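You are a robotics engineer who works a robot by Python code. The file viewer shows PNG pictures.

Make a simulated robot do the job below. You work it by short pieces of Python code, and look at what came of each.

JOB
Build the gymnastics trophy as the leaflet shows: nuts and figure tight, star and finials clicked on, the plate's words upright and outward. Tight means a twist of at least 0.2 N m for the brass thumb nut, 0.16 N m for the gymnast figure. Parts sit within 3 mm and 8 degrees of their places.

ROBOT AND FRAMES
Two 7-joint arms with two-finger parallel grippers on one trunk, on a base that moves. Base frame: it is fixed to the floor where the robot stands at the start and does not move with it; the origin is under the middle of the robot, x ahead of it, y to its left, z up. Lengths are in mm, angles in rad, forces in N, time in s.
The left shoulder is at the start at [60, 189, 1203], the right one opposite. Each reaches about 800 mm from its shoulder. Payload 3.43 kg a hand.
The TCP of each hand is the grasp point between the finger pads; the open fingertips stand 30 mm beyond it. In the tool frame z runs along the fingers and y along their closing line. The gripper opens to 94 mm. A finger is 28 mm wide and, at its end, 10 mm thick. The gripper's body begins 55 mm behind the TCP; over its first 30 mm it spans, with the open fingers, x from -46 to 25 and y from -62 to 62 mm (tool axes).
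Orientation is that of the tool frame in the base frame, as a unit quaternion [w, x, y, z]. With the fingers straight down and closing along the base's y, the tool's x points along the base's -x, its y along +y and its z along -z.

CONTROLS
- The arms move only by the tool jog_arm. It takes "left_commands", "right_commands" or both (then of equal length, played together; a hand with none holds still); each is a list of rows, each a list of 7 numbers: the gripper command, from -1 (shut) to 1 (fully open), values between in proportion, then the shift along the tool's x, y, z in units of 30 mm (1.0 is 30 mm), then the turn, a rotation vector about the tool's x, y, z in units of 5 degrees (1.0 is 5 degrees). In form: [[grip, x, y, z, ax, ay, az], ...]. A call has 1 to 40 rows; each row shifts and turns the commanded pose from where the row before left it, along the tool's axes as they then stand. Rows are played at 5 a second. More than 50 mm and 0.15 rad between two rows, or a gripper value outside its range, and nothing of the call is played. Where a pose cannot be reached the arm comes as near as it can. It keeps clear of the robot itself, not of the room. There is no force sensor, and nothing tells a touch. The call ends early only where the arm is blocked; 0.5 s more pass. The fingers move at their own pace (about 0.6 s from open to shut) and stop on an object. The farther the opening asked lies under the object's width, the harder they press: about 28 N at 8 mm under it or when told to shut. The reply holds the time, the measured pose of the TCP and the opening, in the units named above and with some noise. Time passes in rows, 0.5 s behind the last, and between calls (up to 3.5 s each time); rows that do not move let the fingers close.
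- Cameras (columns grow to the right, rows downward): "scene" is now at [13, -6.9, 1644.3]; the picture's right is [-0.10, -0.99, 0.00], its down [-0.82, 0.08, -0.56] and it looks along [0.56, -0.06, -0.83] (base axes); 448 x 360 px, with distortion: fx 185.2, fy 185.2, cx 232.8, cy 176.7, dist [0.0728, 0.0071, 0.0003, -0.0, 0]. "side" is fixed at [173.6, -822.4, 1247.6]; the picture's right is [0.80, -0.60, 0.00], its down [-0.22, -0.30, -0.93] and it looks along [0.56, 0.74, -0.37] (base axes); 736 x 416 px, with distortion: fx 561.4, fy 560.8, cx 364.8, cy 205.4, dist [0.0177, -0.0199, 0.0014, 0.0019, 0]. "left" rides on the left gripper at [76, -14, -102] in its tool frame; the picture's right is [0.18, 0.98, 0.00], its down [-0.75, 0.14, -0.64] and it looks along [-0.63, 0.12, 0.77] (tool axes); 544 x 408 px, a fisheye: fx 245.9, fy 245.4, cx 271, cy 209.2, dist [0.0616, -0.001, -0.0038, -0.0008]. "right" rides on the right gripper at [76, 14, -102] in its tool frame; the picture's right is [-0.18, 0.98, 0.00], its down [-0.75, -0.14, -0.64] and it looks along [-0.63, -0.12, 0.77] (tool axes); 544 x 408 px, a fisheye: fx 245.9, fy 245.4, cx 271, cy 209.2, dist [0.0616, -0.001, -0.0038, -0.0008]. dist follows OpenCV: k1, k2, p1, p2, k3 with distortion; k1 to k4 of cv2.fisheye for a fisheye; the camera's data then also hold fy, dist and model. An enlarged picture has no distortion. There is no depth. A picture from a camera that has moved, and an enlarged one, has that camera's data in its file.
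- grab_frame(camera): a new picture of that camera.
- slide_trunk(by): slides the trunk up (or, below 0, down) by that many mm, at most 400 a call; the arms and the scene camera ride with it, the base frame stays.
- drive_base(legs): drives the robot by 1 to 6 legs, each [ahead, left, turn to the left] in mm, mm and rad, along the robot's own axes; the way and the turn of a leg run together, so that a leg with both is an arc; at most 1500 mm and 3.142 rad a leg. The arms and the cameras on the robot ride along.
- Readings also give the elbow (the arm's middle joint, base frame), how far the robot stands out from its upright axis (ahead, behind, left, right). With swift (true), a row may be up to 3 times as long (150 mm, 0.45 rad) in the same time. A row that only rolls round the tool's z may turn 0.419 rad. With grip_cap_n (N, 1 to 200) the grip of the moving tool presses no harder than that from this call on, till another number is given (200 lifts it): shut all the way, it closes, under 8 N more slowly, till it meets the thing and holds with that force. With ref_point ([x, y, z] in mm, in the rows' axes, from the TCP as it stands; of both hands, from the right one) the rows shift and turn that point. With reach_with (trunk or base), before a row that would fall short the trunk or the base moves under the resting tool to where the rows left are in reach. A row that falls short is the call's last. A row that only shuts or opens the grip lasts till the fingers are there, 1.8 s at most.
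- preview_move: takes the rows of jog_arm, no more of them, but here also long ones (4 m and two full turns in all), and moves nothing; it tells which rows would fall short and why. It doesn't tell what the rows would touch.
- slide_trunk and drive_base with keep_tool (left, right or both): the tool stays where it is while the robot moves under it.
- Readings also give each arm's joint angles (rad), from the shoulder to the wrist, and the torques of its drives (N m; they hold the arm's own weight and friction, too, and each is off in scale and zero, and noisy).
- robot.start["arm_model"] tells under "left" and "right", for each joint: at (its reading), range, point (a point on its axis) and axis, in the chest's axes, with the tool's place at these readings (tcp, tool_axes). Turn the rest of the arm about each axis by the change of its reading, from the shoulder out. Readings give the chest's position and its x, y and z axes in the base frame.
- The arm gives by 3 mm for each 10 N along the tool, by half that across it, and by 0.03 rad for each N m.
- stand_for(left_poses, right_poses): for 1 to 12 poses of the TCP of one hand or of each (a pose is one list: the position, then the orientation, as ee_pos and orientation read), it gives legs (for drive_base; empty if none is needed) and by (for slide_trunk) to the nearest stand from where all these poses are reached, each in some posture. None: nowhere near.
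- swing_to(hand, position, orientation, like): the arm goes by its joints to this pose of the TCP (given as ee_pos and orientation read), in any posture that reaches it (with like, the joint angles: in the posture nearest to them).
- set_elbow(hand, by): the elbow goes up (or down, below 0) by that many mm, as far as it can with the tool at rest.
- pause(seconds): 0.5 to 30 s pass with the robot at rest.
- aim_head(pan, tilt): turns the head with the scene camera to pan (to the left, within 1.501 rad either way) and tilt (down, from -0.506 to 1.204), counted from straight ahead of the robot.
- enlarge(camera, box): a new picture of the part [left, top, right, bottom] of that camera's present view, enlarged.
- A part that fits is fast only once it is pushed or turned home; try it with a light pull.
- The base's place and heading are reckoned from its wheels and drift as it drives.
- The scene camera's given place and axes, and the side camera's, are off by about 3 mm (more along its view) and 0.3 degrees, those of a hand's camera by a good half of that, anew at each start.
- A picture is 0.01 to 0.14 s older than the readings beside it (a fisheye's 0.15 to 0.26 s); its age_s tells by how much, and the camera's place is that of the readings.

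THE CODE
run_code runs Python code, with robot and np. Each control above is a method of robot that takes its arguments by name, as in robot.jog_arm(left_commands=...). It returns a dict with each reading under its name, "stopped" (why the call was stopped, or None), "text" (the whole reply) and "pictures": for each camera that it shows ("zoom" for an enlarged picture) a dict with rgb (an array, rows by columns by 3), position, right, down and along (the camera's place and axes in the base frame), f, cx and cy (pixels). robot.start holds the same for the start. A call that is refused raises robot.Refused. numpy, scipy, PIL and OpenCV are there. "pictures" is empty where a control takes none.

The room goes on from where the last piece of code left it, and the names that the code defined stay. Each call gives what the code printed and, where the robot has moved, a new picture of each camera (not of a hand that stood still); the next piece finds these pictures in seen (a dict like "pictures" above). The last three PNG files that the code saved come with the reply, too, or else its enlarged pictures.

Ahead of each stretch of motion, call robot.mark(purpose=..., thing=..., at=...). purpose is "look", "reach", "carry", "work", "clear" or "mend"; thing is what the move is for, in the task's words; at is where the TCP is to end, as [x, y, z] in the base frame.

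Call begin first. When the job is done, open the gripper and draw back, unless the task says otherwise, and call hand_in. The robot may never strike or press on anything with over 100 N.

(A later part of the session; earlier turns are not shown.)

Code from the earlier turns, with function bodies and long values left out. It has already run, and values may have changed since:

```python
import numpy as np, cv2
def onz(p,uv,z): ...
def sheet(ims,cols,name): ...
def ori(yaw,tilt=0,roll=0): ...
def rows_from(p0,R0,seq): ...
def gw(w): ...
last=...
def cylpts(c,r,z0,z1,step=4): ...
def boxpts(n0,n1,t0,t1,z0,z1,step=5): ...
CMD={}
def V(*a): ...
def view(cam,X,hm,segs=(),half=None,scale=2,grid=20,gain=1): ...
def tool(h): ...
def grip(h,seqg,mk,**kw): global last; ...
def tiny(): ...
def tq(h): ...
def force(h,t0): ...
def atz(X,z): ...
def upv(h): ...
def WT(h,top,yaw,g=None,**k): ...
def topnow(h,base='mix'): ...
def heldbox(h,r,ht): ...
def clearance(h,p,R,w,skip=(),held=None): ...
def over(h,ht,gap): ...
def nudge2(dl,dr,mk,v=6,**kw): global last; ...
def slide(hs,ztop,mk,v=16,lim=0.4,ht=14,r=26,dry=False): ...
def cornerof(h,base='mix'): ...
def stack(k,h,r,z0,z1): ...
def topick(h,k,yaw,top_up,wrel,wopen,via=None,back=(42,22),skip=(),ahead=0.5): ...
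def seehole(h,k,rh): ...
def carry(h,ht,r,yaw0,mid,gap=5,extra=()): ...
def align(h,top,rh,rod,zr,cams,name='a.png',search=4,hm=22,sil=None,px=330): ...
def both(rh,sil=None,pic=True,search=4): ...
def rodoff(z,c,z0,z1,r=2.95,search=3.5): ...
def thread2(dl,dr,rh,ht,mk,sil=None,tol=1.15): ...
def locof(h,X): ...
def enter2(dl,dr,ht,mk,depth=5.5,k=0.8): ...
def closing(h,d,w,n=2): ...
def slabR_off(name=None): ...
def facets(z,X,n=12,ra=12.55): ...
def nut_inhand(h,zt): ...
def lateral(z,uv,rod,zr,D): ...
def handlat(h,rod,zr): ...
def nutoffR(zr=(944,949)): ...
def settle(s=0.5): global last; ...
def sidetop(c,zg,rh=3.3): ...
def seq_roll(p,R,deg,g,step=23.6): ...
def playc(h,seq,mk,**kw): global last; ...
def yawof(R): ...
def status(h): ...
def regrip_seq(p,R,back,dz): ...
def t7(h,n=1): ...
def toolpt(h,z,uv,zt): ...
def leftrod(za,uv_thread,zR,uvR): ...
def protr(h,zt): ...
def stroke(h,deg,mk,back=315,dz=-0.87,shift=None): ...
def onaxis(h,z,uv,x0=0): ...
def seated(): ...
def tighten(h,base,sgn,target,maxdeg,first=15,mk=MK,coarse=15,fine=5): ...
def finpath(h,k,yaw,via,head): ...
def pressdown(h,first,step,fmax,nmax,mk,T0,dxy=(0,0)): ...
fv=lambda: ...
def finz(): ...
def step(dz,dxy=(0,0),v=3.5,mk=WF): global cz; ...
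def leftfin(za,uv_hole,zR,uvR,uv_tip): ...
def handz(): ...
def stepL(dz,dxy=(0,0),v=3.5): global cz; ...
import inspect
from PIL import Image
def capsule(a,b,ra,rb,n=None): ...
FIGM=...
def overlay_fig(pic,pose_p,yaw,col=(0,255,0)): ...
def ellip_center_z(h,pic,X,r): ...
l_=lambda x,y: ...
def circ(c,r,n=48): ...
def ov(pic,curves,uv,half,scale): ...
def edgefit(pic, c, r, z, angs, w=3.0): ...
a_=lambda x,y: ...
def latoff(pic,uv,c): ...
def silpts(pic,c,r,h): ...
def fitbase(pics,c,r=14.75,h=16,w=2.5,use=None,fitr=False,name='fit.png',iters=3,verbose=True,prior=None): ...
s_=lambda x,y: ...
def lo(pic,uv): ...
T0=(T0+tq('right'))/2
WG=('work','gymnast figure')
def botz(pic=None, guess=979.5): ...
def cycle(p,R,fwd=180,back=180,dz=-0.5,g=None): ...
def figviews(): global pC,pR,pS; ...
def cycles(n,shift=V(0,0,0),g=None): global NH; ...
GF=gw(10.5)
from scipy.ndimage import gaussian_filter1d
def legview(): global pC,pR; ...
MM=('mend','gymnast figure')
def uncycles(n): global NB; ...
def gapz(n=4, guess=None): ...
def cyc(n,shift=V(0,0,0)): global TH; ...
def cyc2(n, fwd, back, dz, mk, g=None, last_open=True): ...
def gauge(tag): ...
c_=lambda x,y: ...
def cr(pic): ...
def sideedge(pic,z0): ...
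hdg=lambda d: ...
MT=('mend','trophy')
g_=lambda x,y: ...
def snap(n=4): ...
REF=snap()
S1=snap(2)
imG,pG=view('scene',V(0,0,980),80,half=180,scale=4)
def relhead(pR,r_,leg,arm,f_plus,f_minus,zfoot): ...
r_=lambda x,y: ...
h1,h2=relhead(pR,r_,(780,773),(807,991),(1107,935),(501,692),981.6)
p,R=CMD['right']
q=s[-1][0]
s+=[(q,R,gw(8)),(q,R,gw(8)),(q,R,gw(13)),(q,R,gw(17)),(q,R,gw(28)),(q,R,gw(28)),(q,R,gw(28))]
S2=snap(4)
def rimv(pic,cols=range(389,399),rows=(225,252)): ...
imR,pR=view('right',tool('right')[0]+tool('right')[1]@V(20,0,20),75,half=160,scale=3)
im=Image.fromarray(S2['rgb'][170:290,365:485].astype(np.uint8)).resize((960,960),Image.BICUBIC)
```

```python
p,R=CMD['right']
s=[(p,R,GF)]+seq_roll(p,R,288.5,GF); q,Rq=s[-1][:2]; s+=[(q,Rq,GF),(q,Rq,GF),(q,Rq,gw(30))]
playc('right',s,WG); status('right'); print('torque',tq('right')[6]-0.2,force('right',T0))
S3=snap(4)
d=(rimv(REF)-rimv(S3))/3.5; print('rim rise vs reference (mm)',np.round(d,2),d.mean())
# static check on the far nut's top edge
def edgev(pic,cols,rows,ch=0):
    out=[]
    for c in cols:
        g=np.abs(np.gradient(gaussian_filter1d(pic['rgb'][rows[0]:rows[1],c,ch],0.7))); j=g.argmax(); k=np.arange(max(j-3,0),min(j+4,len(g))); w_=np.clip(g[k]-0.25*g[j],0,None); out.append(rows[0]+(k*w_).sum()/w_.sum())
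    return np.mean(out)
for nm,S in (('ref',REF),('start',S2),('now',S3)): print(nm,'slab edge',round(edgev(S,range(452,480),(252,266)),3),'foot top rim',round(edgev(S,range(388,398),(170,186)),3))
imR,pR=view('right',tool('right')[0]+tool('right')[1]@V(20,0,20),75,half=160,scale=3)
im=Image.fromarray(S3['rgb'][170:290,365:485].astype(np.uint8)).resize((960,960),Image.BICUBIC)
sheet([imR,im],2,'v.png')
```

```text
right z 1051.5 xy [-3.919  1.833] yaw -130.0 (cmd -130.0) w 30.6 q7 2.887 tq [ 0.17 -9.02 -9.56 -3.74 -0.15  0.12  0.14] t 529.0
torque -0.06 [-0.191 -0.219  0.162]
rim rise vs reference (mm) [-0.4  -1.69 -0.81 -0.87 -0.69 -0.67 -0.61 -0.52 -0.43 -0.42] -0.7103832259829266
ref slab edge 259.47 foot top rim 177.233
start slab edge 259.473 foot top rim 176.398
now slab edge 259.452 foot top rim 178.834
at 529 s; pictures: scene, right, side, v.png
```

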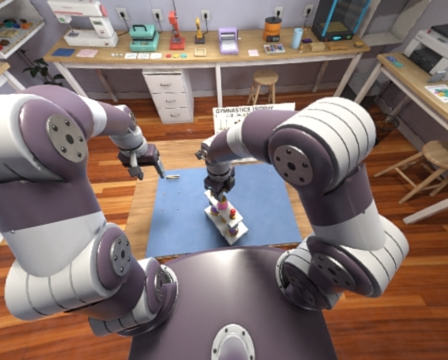

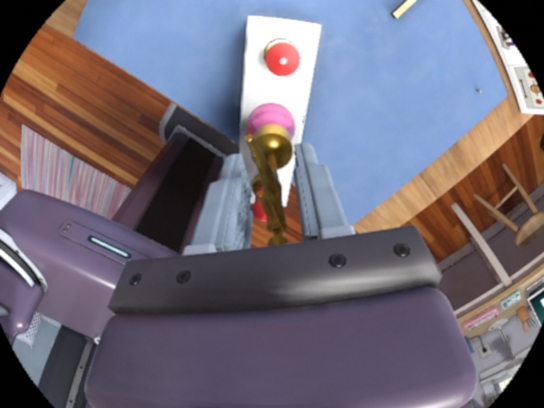

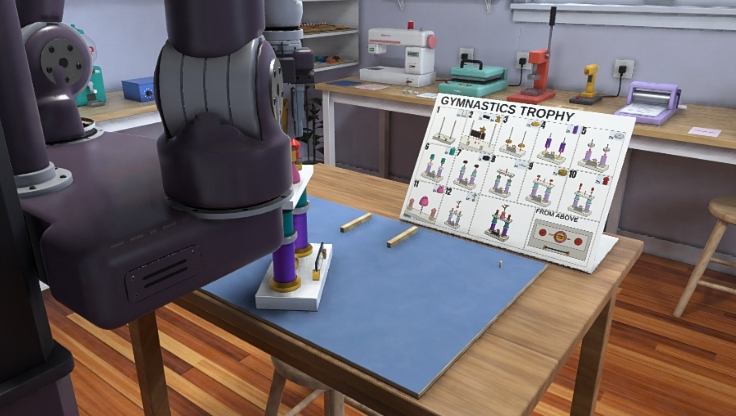

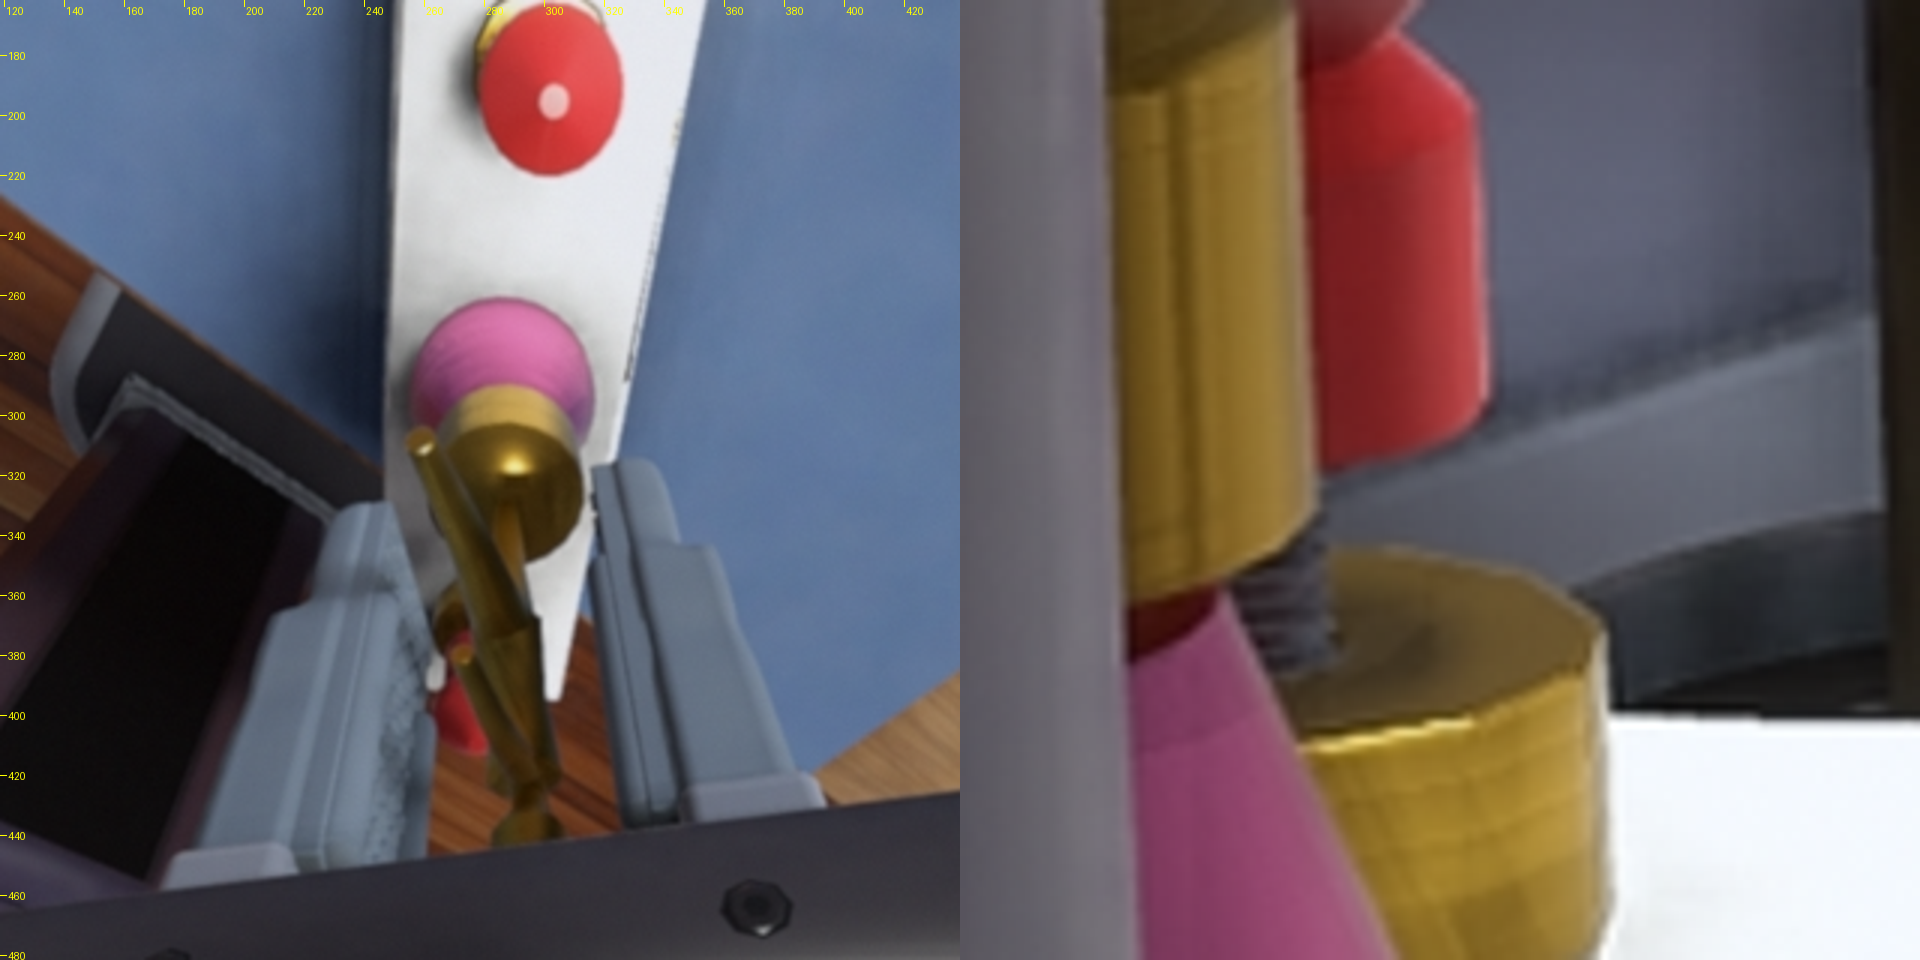

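```python
TH=155
for k in range(3):
    cyc2(2,180,180,-0.5,WG,last_open=True); TH+=360
    S=snap(1); print(TH,'torque',round(tq('right')[6]-0.2,2),'rim',round(edgev(S,range(388,398),(int(175+3.5*(TH-155)/360),int(184+3.5*(TH-155)/360))),2),'expected',round(178.83+3.48*(TH-155)/360,2),'slab',round(edgev(S,range(452,480),(252,266)),2))
    assert abs(edgev(S,range(452,480),(252,266))-259.46)<0.6
status('right')
imR,pR=view('right',tool('right')[0]+tool('right')[1]@V(20,0,20),75,half=160,scale=3)
im=Image.fromarray(S['rgb'][170:290,365:485].astype(np.uint8)).resize((960,960),Image.BICUBIC)
sheet([imR,im],2,'v.png')
```

```text
515 torque -0.05 rim 182.34 expected 182.31 slab 259.43
875 torque -0.06 rim 185.96 expected 185.79 slab 259.43
1235 torque -0.03 rim 189.46 expected 189.27 slab 259.41
right z 1048.5 xy [-4.     2.044] yaw -129.9 (cmd -130.0) w 35.9 q7 2.883 tq [-0.02 -8.82 -9.65 -3.73 -0.05  0.11  0.17] t 558.3
at 558 s; pictures: scene, right, side, v.png
```

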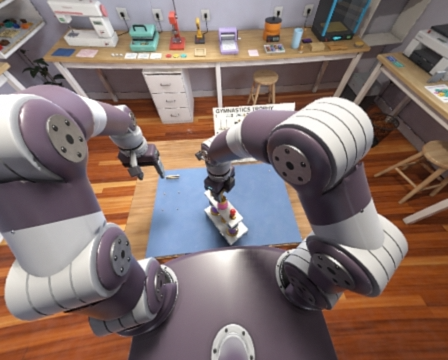

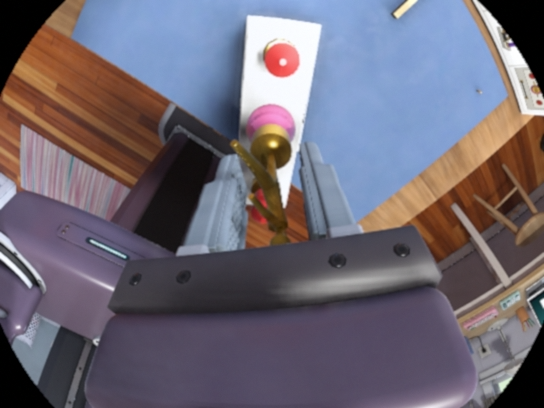

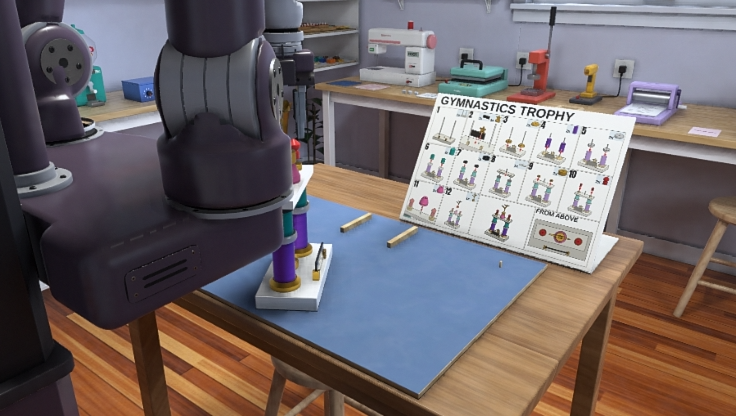

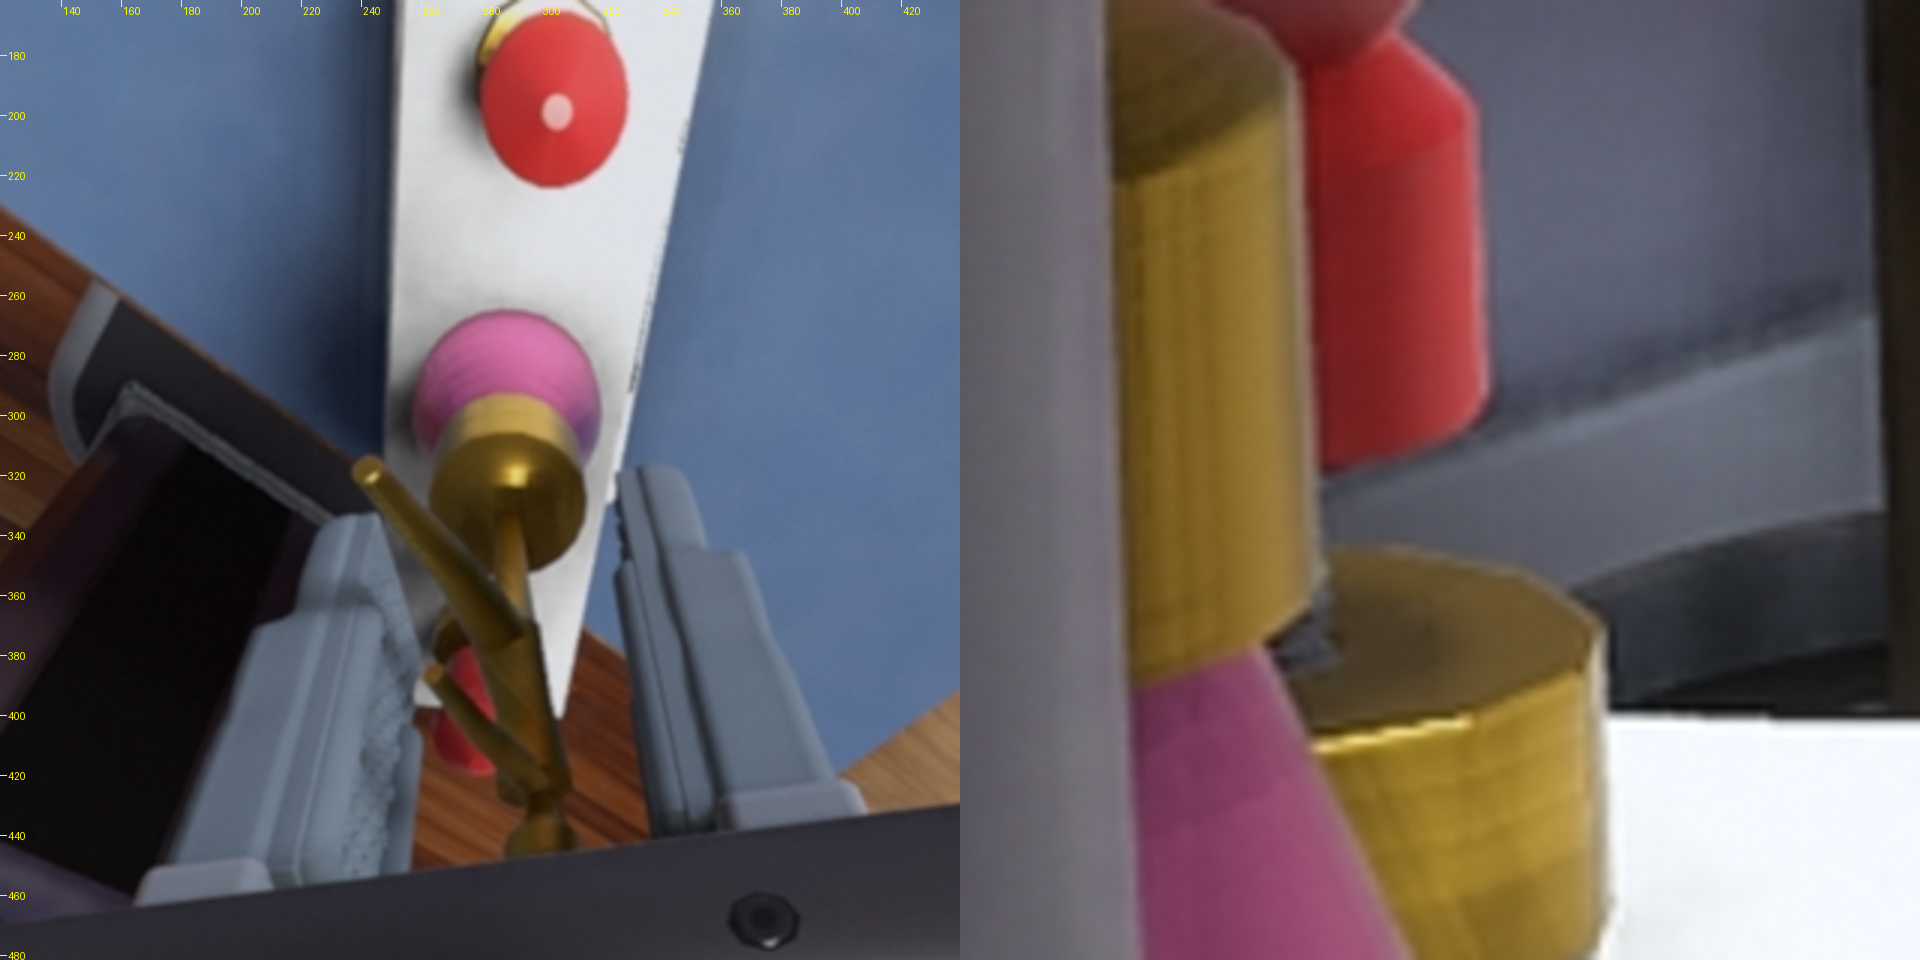

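```python
p,R=CMD['right']
s=cycle(p,R,fwd=150,back=180,dz=-0.4)[1:]; q,Rq=s[-1][:2]
s+=cycle(q,Rq,fwd=25,back=180,dz=-0.3,g=-1)
playc('right',s,WG); TH=1410; status('right')
a=t7('right',2)-0.2; print(TH,round(a,3))
LOG2=[]
while a<0.24 and TH<1446:
    stp=8 if a<0.06 and TH<1430 else 4
    p,R=CMD['right']; playc('right',seq_roll(p,R,stp,-1),WG); TH+=stp
    a=tq('right')[6]-0.2
    if a>0.05: a=t7('right',2)-0.2
    LOG2.append((TH,round(yawof(CMD['right'][1]),1),round(a,3),last['right_width'])); print(LOG2[-1])
imR,pR=view('right',tool('right')[0]+tool('right')[1]@V(20,0,20),75,half=200,scale=3.5)
sheet([imR],1,'v.png')
```

```text
right z 1047.6 xy [-4.07   2.301] yaw 55.3 (cmd 55.0) w 12.1 q7 -0.346 tq [ 1.47 -8.87 -9.37 -3.22 -0.24  0.45  0.24] t 566.5
1410 0.05
(1418, np.float64(47.0), 0.055, 12.1)
(1426, np.float64(39.0), 0.095, 12.0)
(1430, np.float64(35.0), 0.17, 12.0)
(1434, np.float64(31.0), 0.22, 12.1)
(1438, np.float64(27.0), 0.26, 12.0)
at 572 s; pictures: scene, right, side, v.png
```

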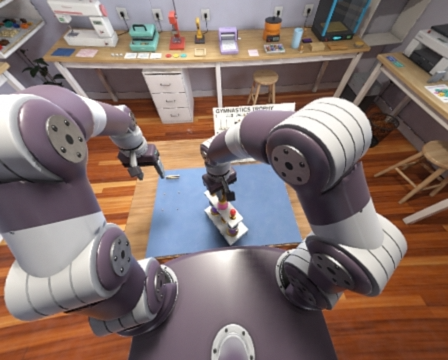

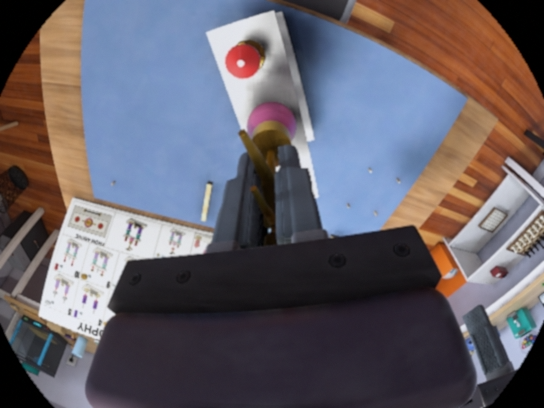

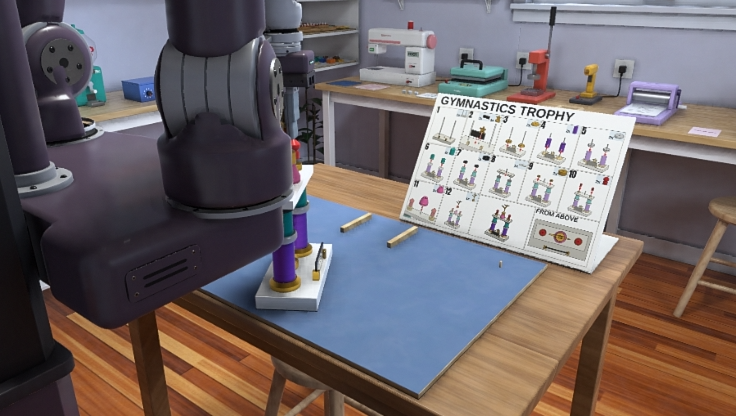

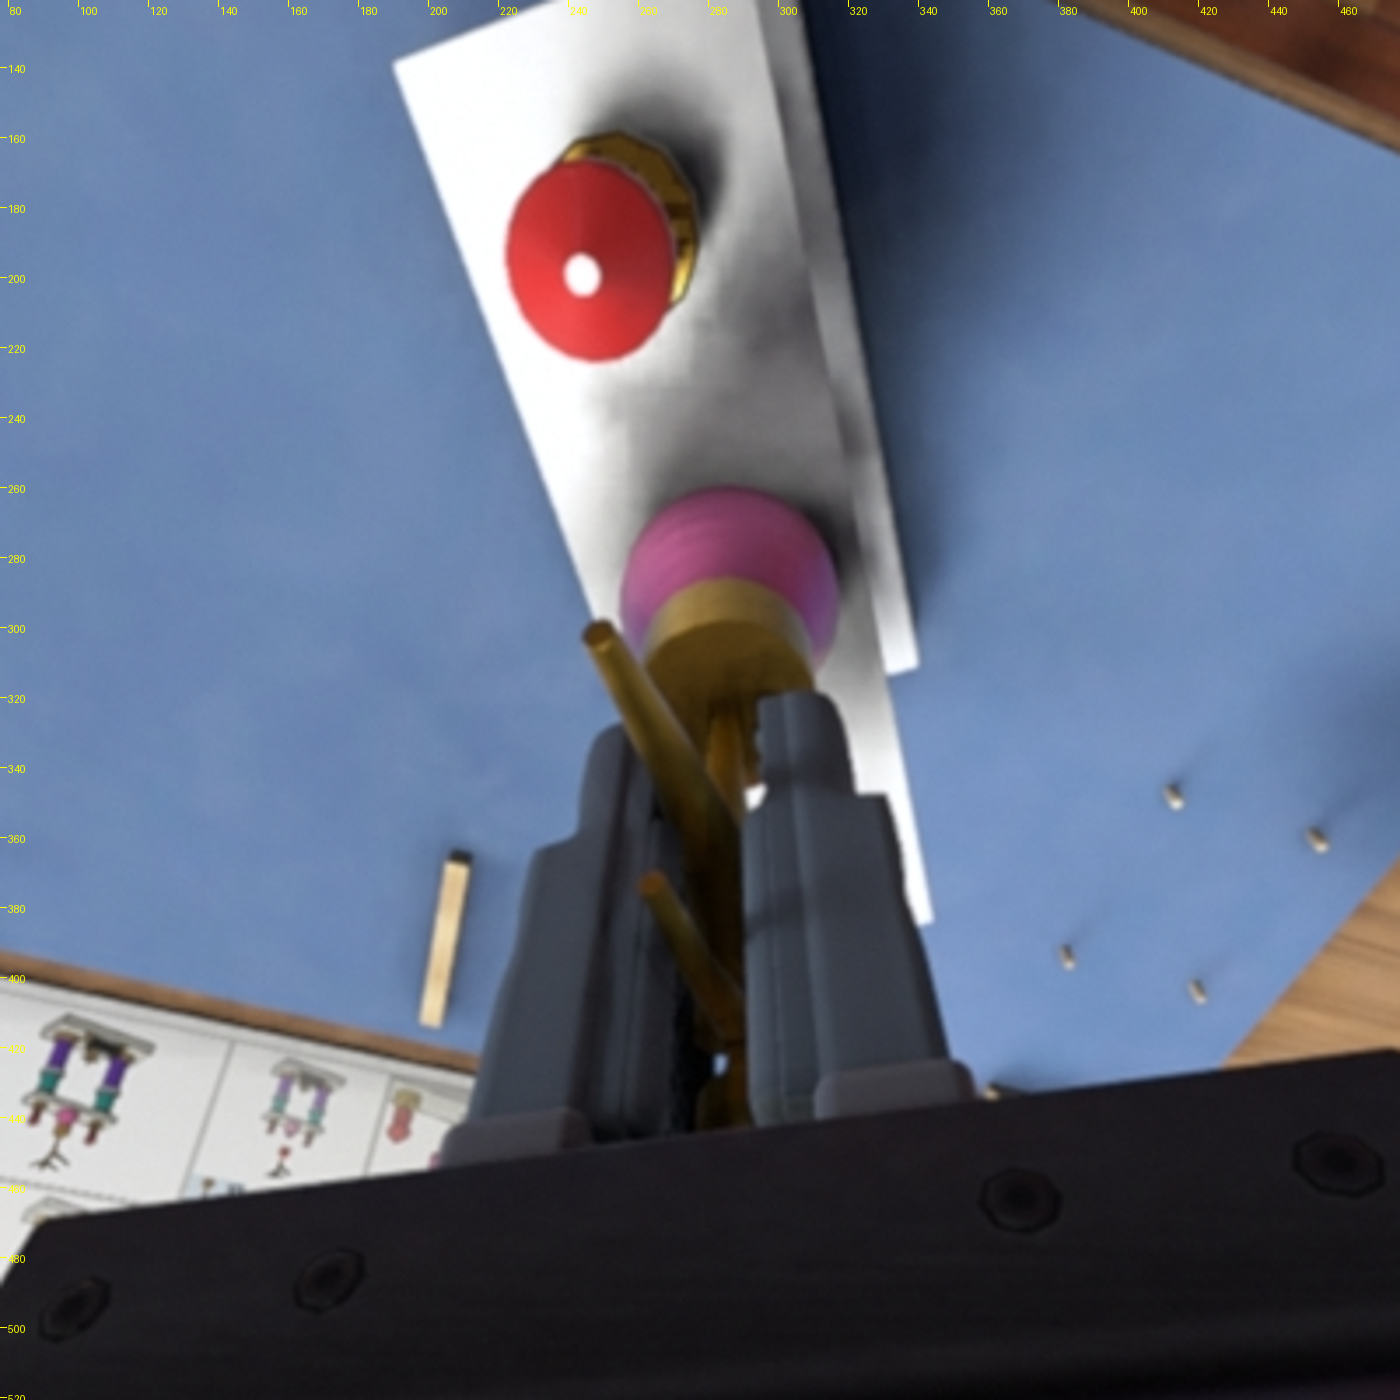

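```python
r_=lambda x,y:(100+(x-78)/3.5,140+(y-68)/3.5)
L=onz(pR,r_(598,633),975.4+76.2); B_=onz(pR,r_(652,883),975.4+93.1); Fp=onz(pR,r_(583,275),997.5); Cc=onz(pR,r_(729,694),975.4+17.3)
sl=hdg(onz(pR,r_(394,64),942.6)-onz(pR,r_(596,620),942.6)); h=np.mean([hdg(L-Cc),hdg(L-B_)])
print('slab',sl,hdg(Fp-Cc),'figure',hdg(L-Cc),hdg(L-B_),Cc)
rel=h-(sl+hdg(Fp-Cc))/2; stp=float(np.clip(1.0-rel,0,5)); print('rel',rel,'step',stp)
p,R=CMD['right']
if stp>1: playc('right',seq_roll(p,R,stp,-1),WG)
print('torque',t7('right',3)-0.2); status('right')
grip('right',[gw(16),gw(40)],('clear','gymnast figure')); settle(0.5)
print('free',tq('right')[6])
imR,pR=view('right',tool('right')[0]+tool('right')[1]@V(20,0,20),75,half=200,scale=3.5)
imG,pG=view('scene',V(0,0,900),120,half=180,scale=3.5)
sheet([imR],1,'v.png'); sheet([imG],1,'w.png')
```

```text
slab -122.54654264421548 -124.46547452270839 figure -126.63116064803941 -124.8484116026673 [ -7.854   0.183 992.7  ]
rel -2.2337775418914276 step 3.2337775418914276
torque 0.3066666666666667
right z 1047.8 xy [-3.437  1.584] yaw 24.4 (cmd 23.8) w 12.0 q7 0.211 tq [ 0.64 -9.14 -8.79 -2.3   0.14  0.76  0.47] t 573.7
right w 40.1 
free 0.19
at 575 s; pictures: scene, right, side, v.png, w.png
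```

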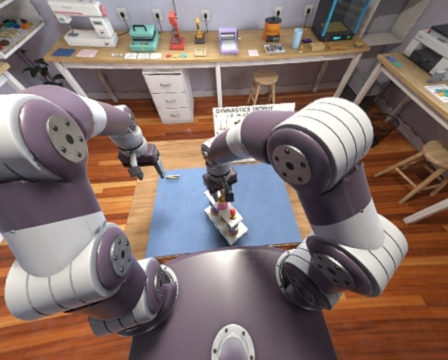

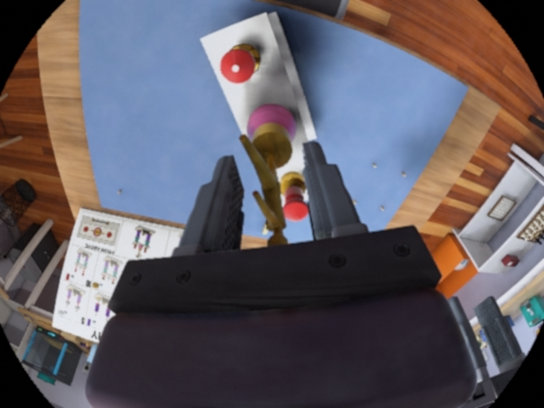

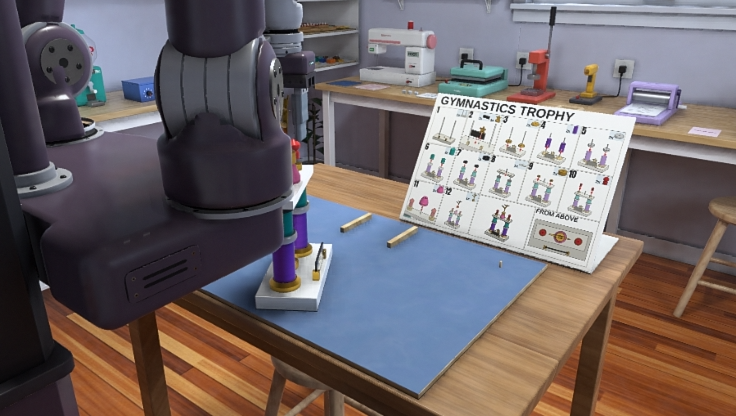

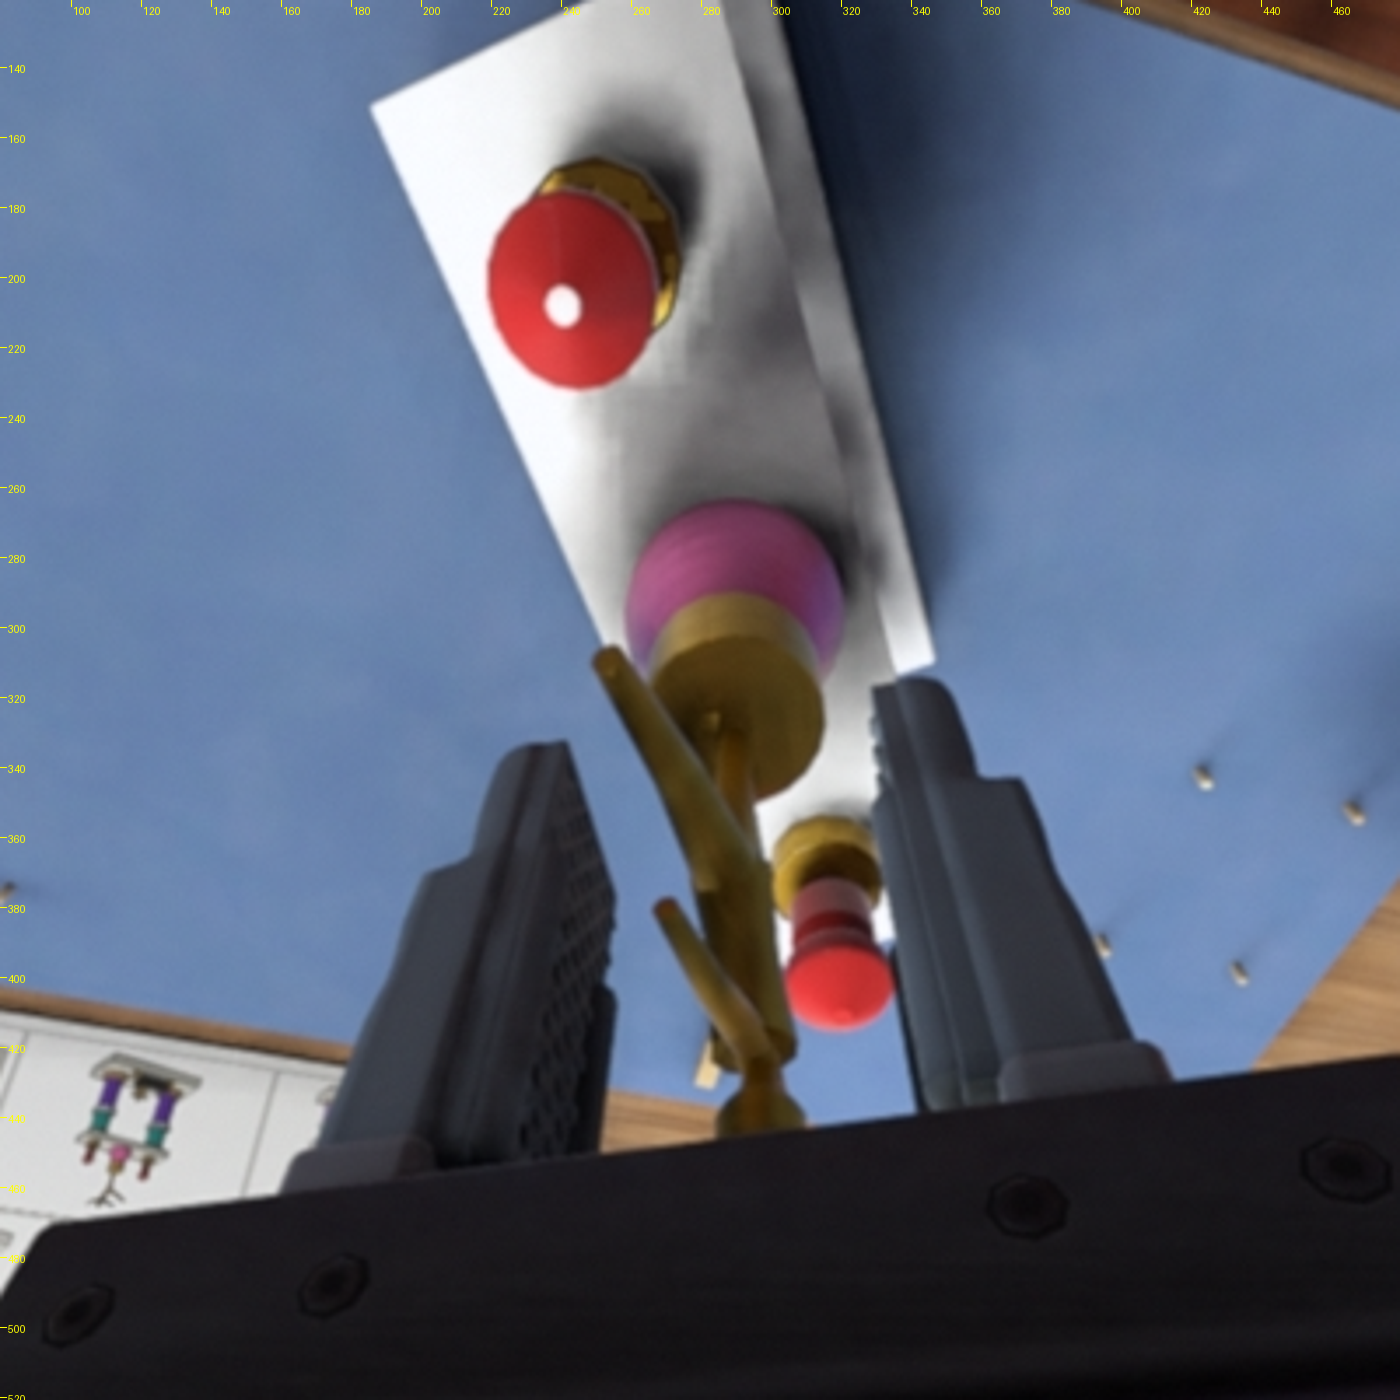

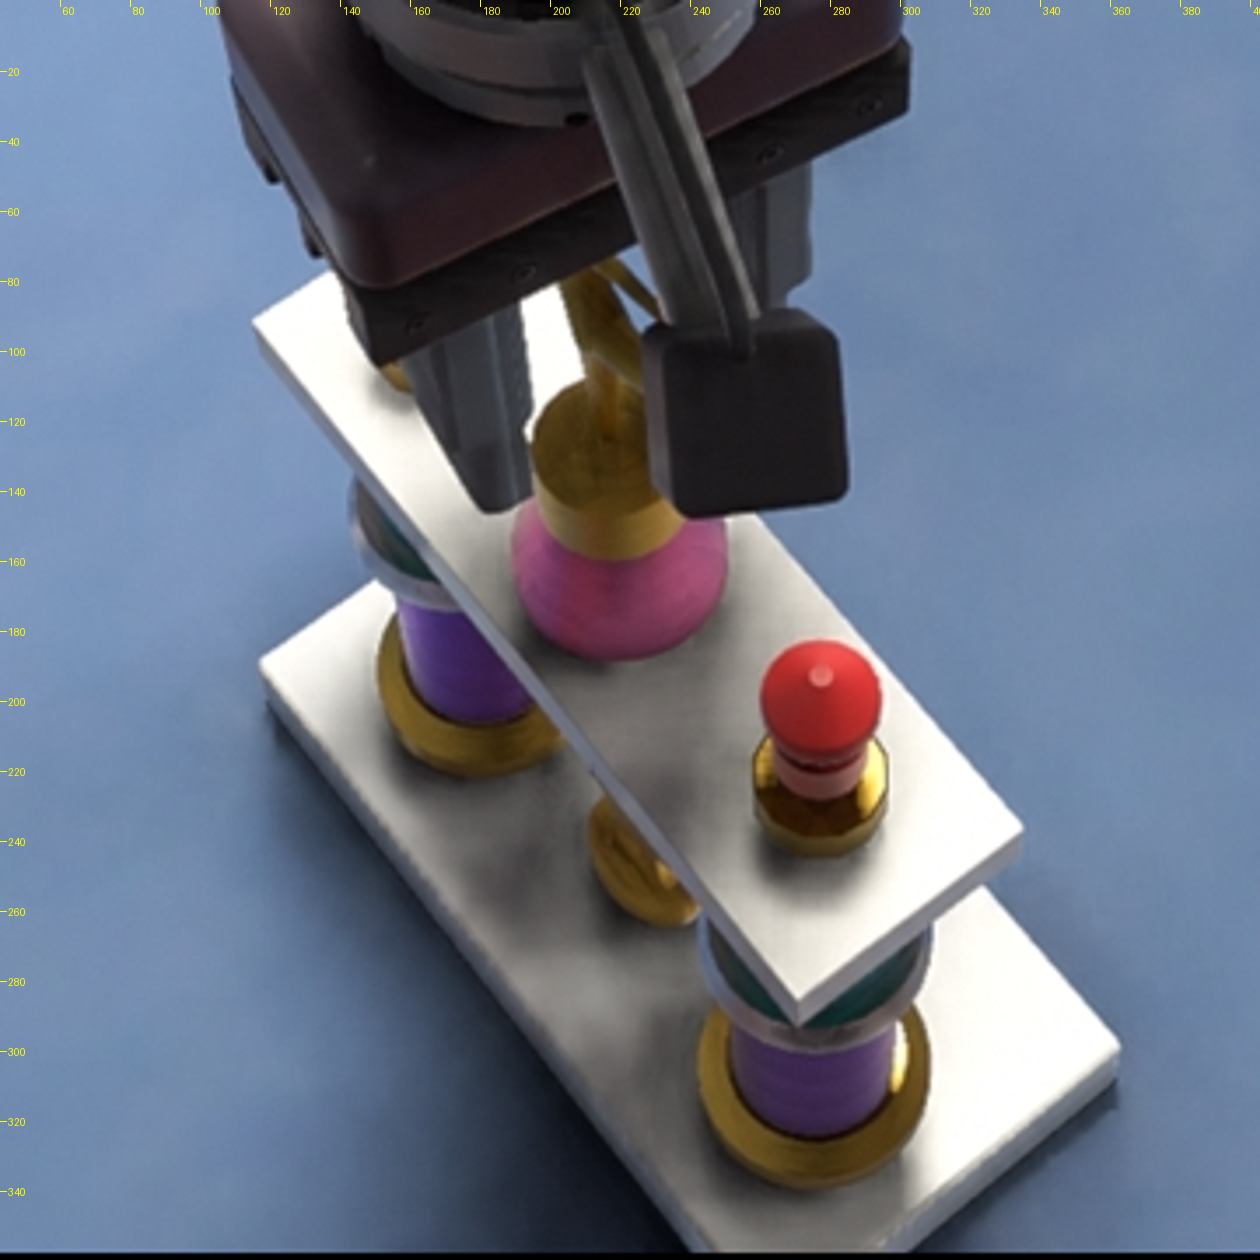

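```python
from scipy.spatial.transform import Rotation as Rot, Slerp
from scipy.spatial import cKDTree
g_=lambda x,y:(60+(x-60)/3.5,20+(y-72)/3.5)
A1=onz(pG,g_(252,322),942.6); A2=onz(pG,g_(1024,828),942.6); A3=onz(pG,g_(798,1001),942.6)
C0=atz((A1+A2)/2,0); H0=hdg(A3-A1); print(C0,H0)
r_=lambda x,y:(100+(x-71)/3.5,140+(y-68)/3.5)
relhead(pR,r_,(608,659),(666,909),(563,306),(845,1017),975.4)
Rz=lambda d:Rot.from_euler('z',d,degrees=True).as_matrix()
TRO={'figure':FIGM+V(0,0,975.4),'fin+':cylpts(V(0,62,0),11,963,997.5,step=2),'fin-':cylpts(V(0,-62,0),11,963,997.5,step=2),'nuts':np.vstack([cylpts(V(0,s*62,0),12.5,942.6,954) for s in(-1,1)]),
     'cone':cylpts(V(0,0,0),21,942.6,975),'slab':boxpts(-27,27,-90,90,930.6,942.6,step=3),'cols':np.vstack([cylpts(V(0,s*62,0),19,800,930) for s in(-1,1)])}
def trophy(C,H): return {k:v@Rz(-H).T+C for k,v in TRO.items()}
def handboxes(w):
    B=[]
    for s in(-1,1):
        B+=[('tip',V(0,s*(w/2+5),19),V(14,5,11)),('finger',V(0,s*(w/2+9),-23.5),V(15,9,31.5))]
    return B+[('body',V(0,0,-80),V(26,62,25)),('back',V(-36,0,-85),V(12,22,30)),('wrist',V(0,0,-160),V(40,40,60)),('cam',V(62,10,-108),V(38,26,26))]
def clear(seq,O):
    best={}
    for i,(p,R,g) in enumerate(seq):
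        for nm,c,hs in handboxes((g+1)*47):
            for k,P in O.items():
                d=np.linalg.norm(np.clip(np.abs((P-p)@R-c)-hs,0,None),axis=1).min()
                if d<best.get(k,(25,))[0]: best[k]=(round(d,1),nm,i)
    return best
def slabpose(C,H,r=78,tilt=10,dyaw=0,up=0):
    a=90-(H+180); d=V(np.cos(np.radians(a)),np.sin(np.radians(a)),0)      # outward direction of the gripped end
    R=ori(a+180+dyaw); R=Rot.from_rotvec(np.radians(tilt)*np.cross(V(0,0,1),d)).as_matrix()@R
    pad=atz(C,936.6)+r*d
    return pad-R[:,2]*(17+up),R
def lin(a,b,n):
    S=Slerp([0,1],Rot.from_matrix([a[1],b[1]])); return [(a[0]+(b[0]-a[0])*t,S(t).as_matrix(),a[2]+(b[2]-a[2])*t) for t in np.arange(1,n+1)/n]
p,R=CMD['right']; a0=90-(H0+180); d0=V(np.cos(np.radians(a0)),np.sin(np.radians(a0)),0); print('azimuth',a0,'yaw now',yawof(R))
DY=-6.5
G=slabpose(C0,H0,dyaw=DY); Gup=slabpose(C0,H0,dyaw=DY,up=45); print(G[0],G[1][:,2])
P1=atz(C0,p[2])+96*d0
SEQ=lin((p,R,gw(44)),(P1,ori(48),gw(44)),3)
SEQ+=seq_roll(P1,ori(48),-(a0+180+DY-48),gw(44))
SEQ+=lin((SEQ[-1][0],SEQ[-1][1],gw(44)),(Gup[0],Gup[1],gw(74)),3)+lin((Gup[0],Gup[1],gw(74)),(G[0],G[1],gw(74)),3)
dense=[(p,R,gw(44))]
for s in SEQ: dense+=lin(dense[-1],s,4)
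print(len(SEQ),clear(dense,trophy(C0,H0)))
C1=V(0,0.6,0); H1=0.4
def arcpose(t): 
    H=H0+(H1-H0)*t; pp,RR=slabpose(C0+(C1-C0)*t,H,dyaw=min(0,DY+(H-H0))); return (pp,RR,-1)
ARC=[arcpose(t) for t in np.r_[0.025,0.06,np.linspace(0.11,0.94,15),0.98,1.0]]
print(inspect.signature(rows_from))
def rows_of(h,seq):
    out=[]; p,R=CMD[h]
    for q,Rq,g in seq:
        out.append([float(g),*map(float,R.T@(q-p)/30),*map(float,np.degrees(Rot.from_matrix(R.T@Rq).as_rotvec())/5)]); p,R=q,Rq
    return out
rw=rows_of('right',SEQ+ARC); print(len(rw),np.round([np.linalg.norm(r[4:])*5 for r in rw],1))
print(robot.preview_move(right_commands=rw)['text'][:500])
tiny()
```

```text
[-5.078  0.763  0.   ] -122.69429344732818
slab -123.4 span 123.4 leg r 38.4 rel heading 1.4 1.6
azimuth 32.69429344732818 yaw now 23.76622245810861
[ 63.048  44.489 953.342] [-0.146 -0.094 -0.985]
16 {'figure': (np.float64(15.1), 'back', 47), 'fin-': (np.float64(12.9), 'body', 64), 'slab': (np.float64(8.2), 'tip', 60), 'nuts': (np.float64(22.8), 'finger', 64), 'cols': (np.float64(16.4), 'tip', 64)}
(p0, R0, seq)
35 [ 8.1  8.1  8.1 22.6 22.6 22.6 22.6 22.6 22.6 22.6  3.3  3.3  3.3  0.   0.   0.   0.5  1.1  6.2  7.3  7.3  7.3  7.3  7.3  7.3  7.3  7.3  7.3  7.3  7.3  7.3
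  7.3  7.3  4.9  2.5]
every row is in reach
at 575 s; pictures: scene, side, z.png
```

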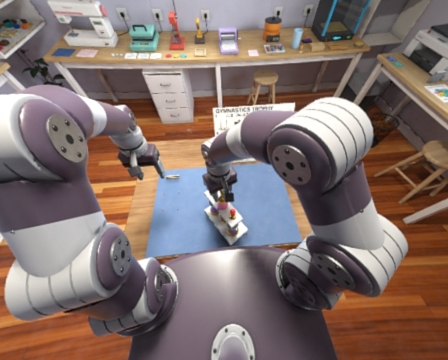

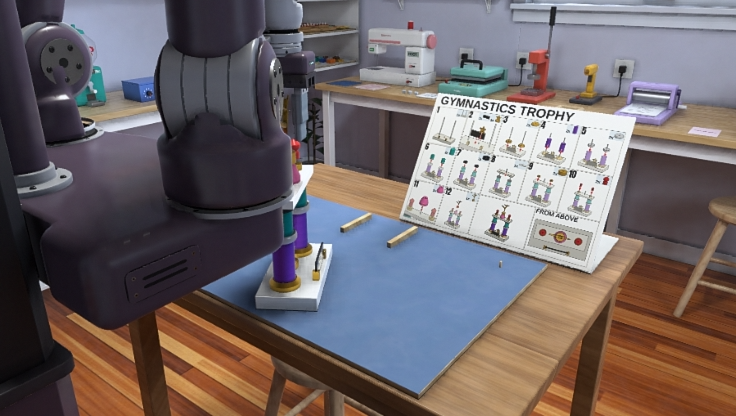

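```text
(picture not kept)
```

```python
playc('right',SEQ+[SEQ[-1]],MT); status('right'); print(last['stopped'])
T1=tq('right')
imR,pR=view('right',tool('right')[0]+V(0,0,-10),65,half=240,scale=2)
imG,pG=view('scene',V(20,15,960),120,half=180,scale=2.66)
imH,pH=view('side',V(50,35,990),70,half=208,scale=2.3)
sheet([imR,imG,imH],2,'v.png')
```

```text
right z 952.0 xy [61.763 44.682] yaw -153.8 (cmd -153.9) w 73.3 q7 -2.995 tq [  0.04 -14.75 -10.39  -2.89  -0.09   0.19   0.2 ] t 578.8
None
at 579 s; pictures: scene, right, side, v.png
```

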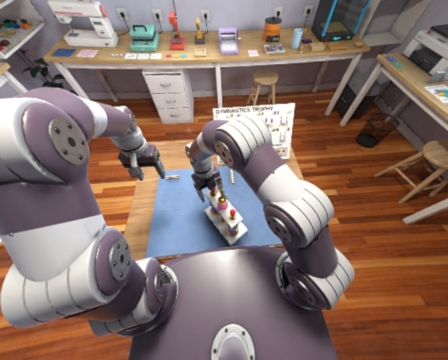

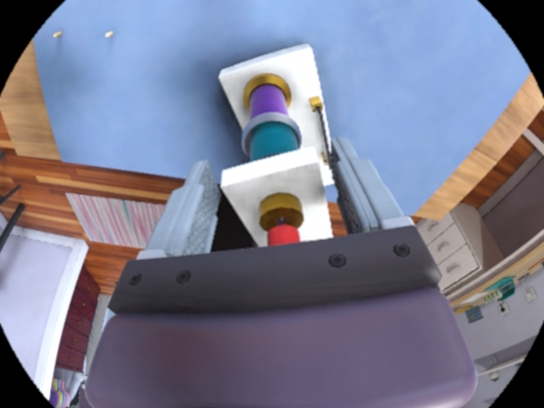

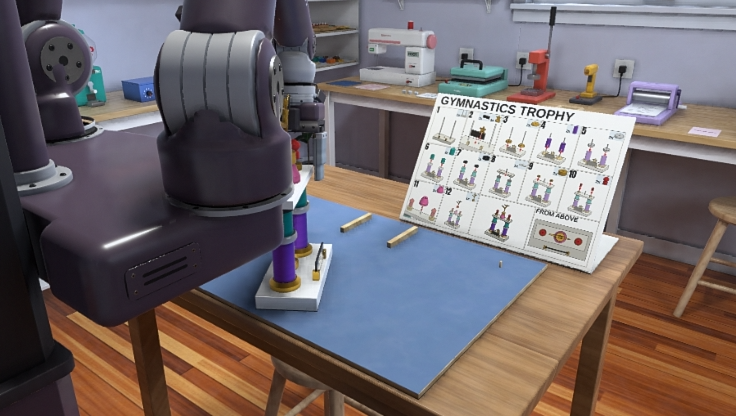

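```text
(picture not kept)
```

```python
r_=lambda x,y:(60+(x-58)/2,60+(y-24)/2)
p,R=tool('right'); cs=[onz(pR,r_(*q),942.6) for q in ((301,484),(643,397))]
print([np.round(R.T@(c-p),1) for c in cs], np.linalg.norm(cs[0]-cs[1]))
mid=R.T@((cs[0]+cs[1])/2-p); yoff=mid[1]+np.tan(np.radians(6.5))*(mid[0]-1)*np.sign((R.T@(cs[1]-cs[0]))[0])*1; print('mid',mid,'offset at pad',yoff)
assert abs(yoff)<2.5
p,R=CMD['right']
s=[(p,R,gw(58)),(p,R,gw(52)),(p,R,-1)]+ARC[:5]
playc('right',s,MT); status('right'); print(last['stopped'])
imR,pR=view('right',tool('right')[0]+V(0,0,-10),65,half=240,scale=2)
imG,pG=view('scene',V(0,0,900),120,half=180,scale=2.66)
sheet([imR,imG],2,'v.png')
```

```text
[array([  7.9, -27.7,   7.5]), array([13.2, 26.2,  7.9])] 54.22397326219201
mid [10.554 -0.763  7.701] offset at pad 0.325694400730281
right z 952.1 xy [78.899  6.693] yaw -173.1 (cmd -175.4) w 58.8 q7 -2.831 tq [ -1.41 -13.12  -9.33  -1.1    1.95   1.73   1.26] t 581.3
None
at 581 s; pictures: scene, right, side, v.png
```

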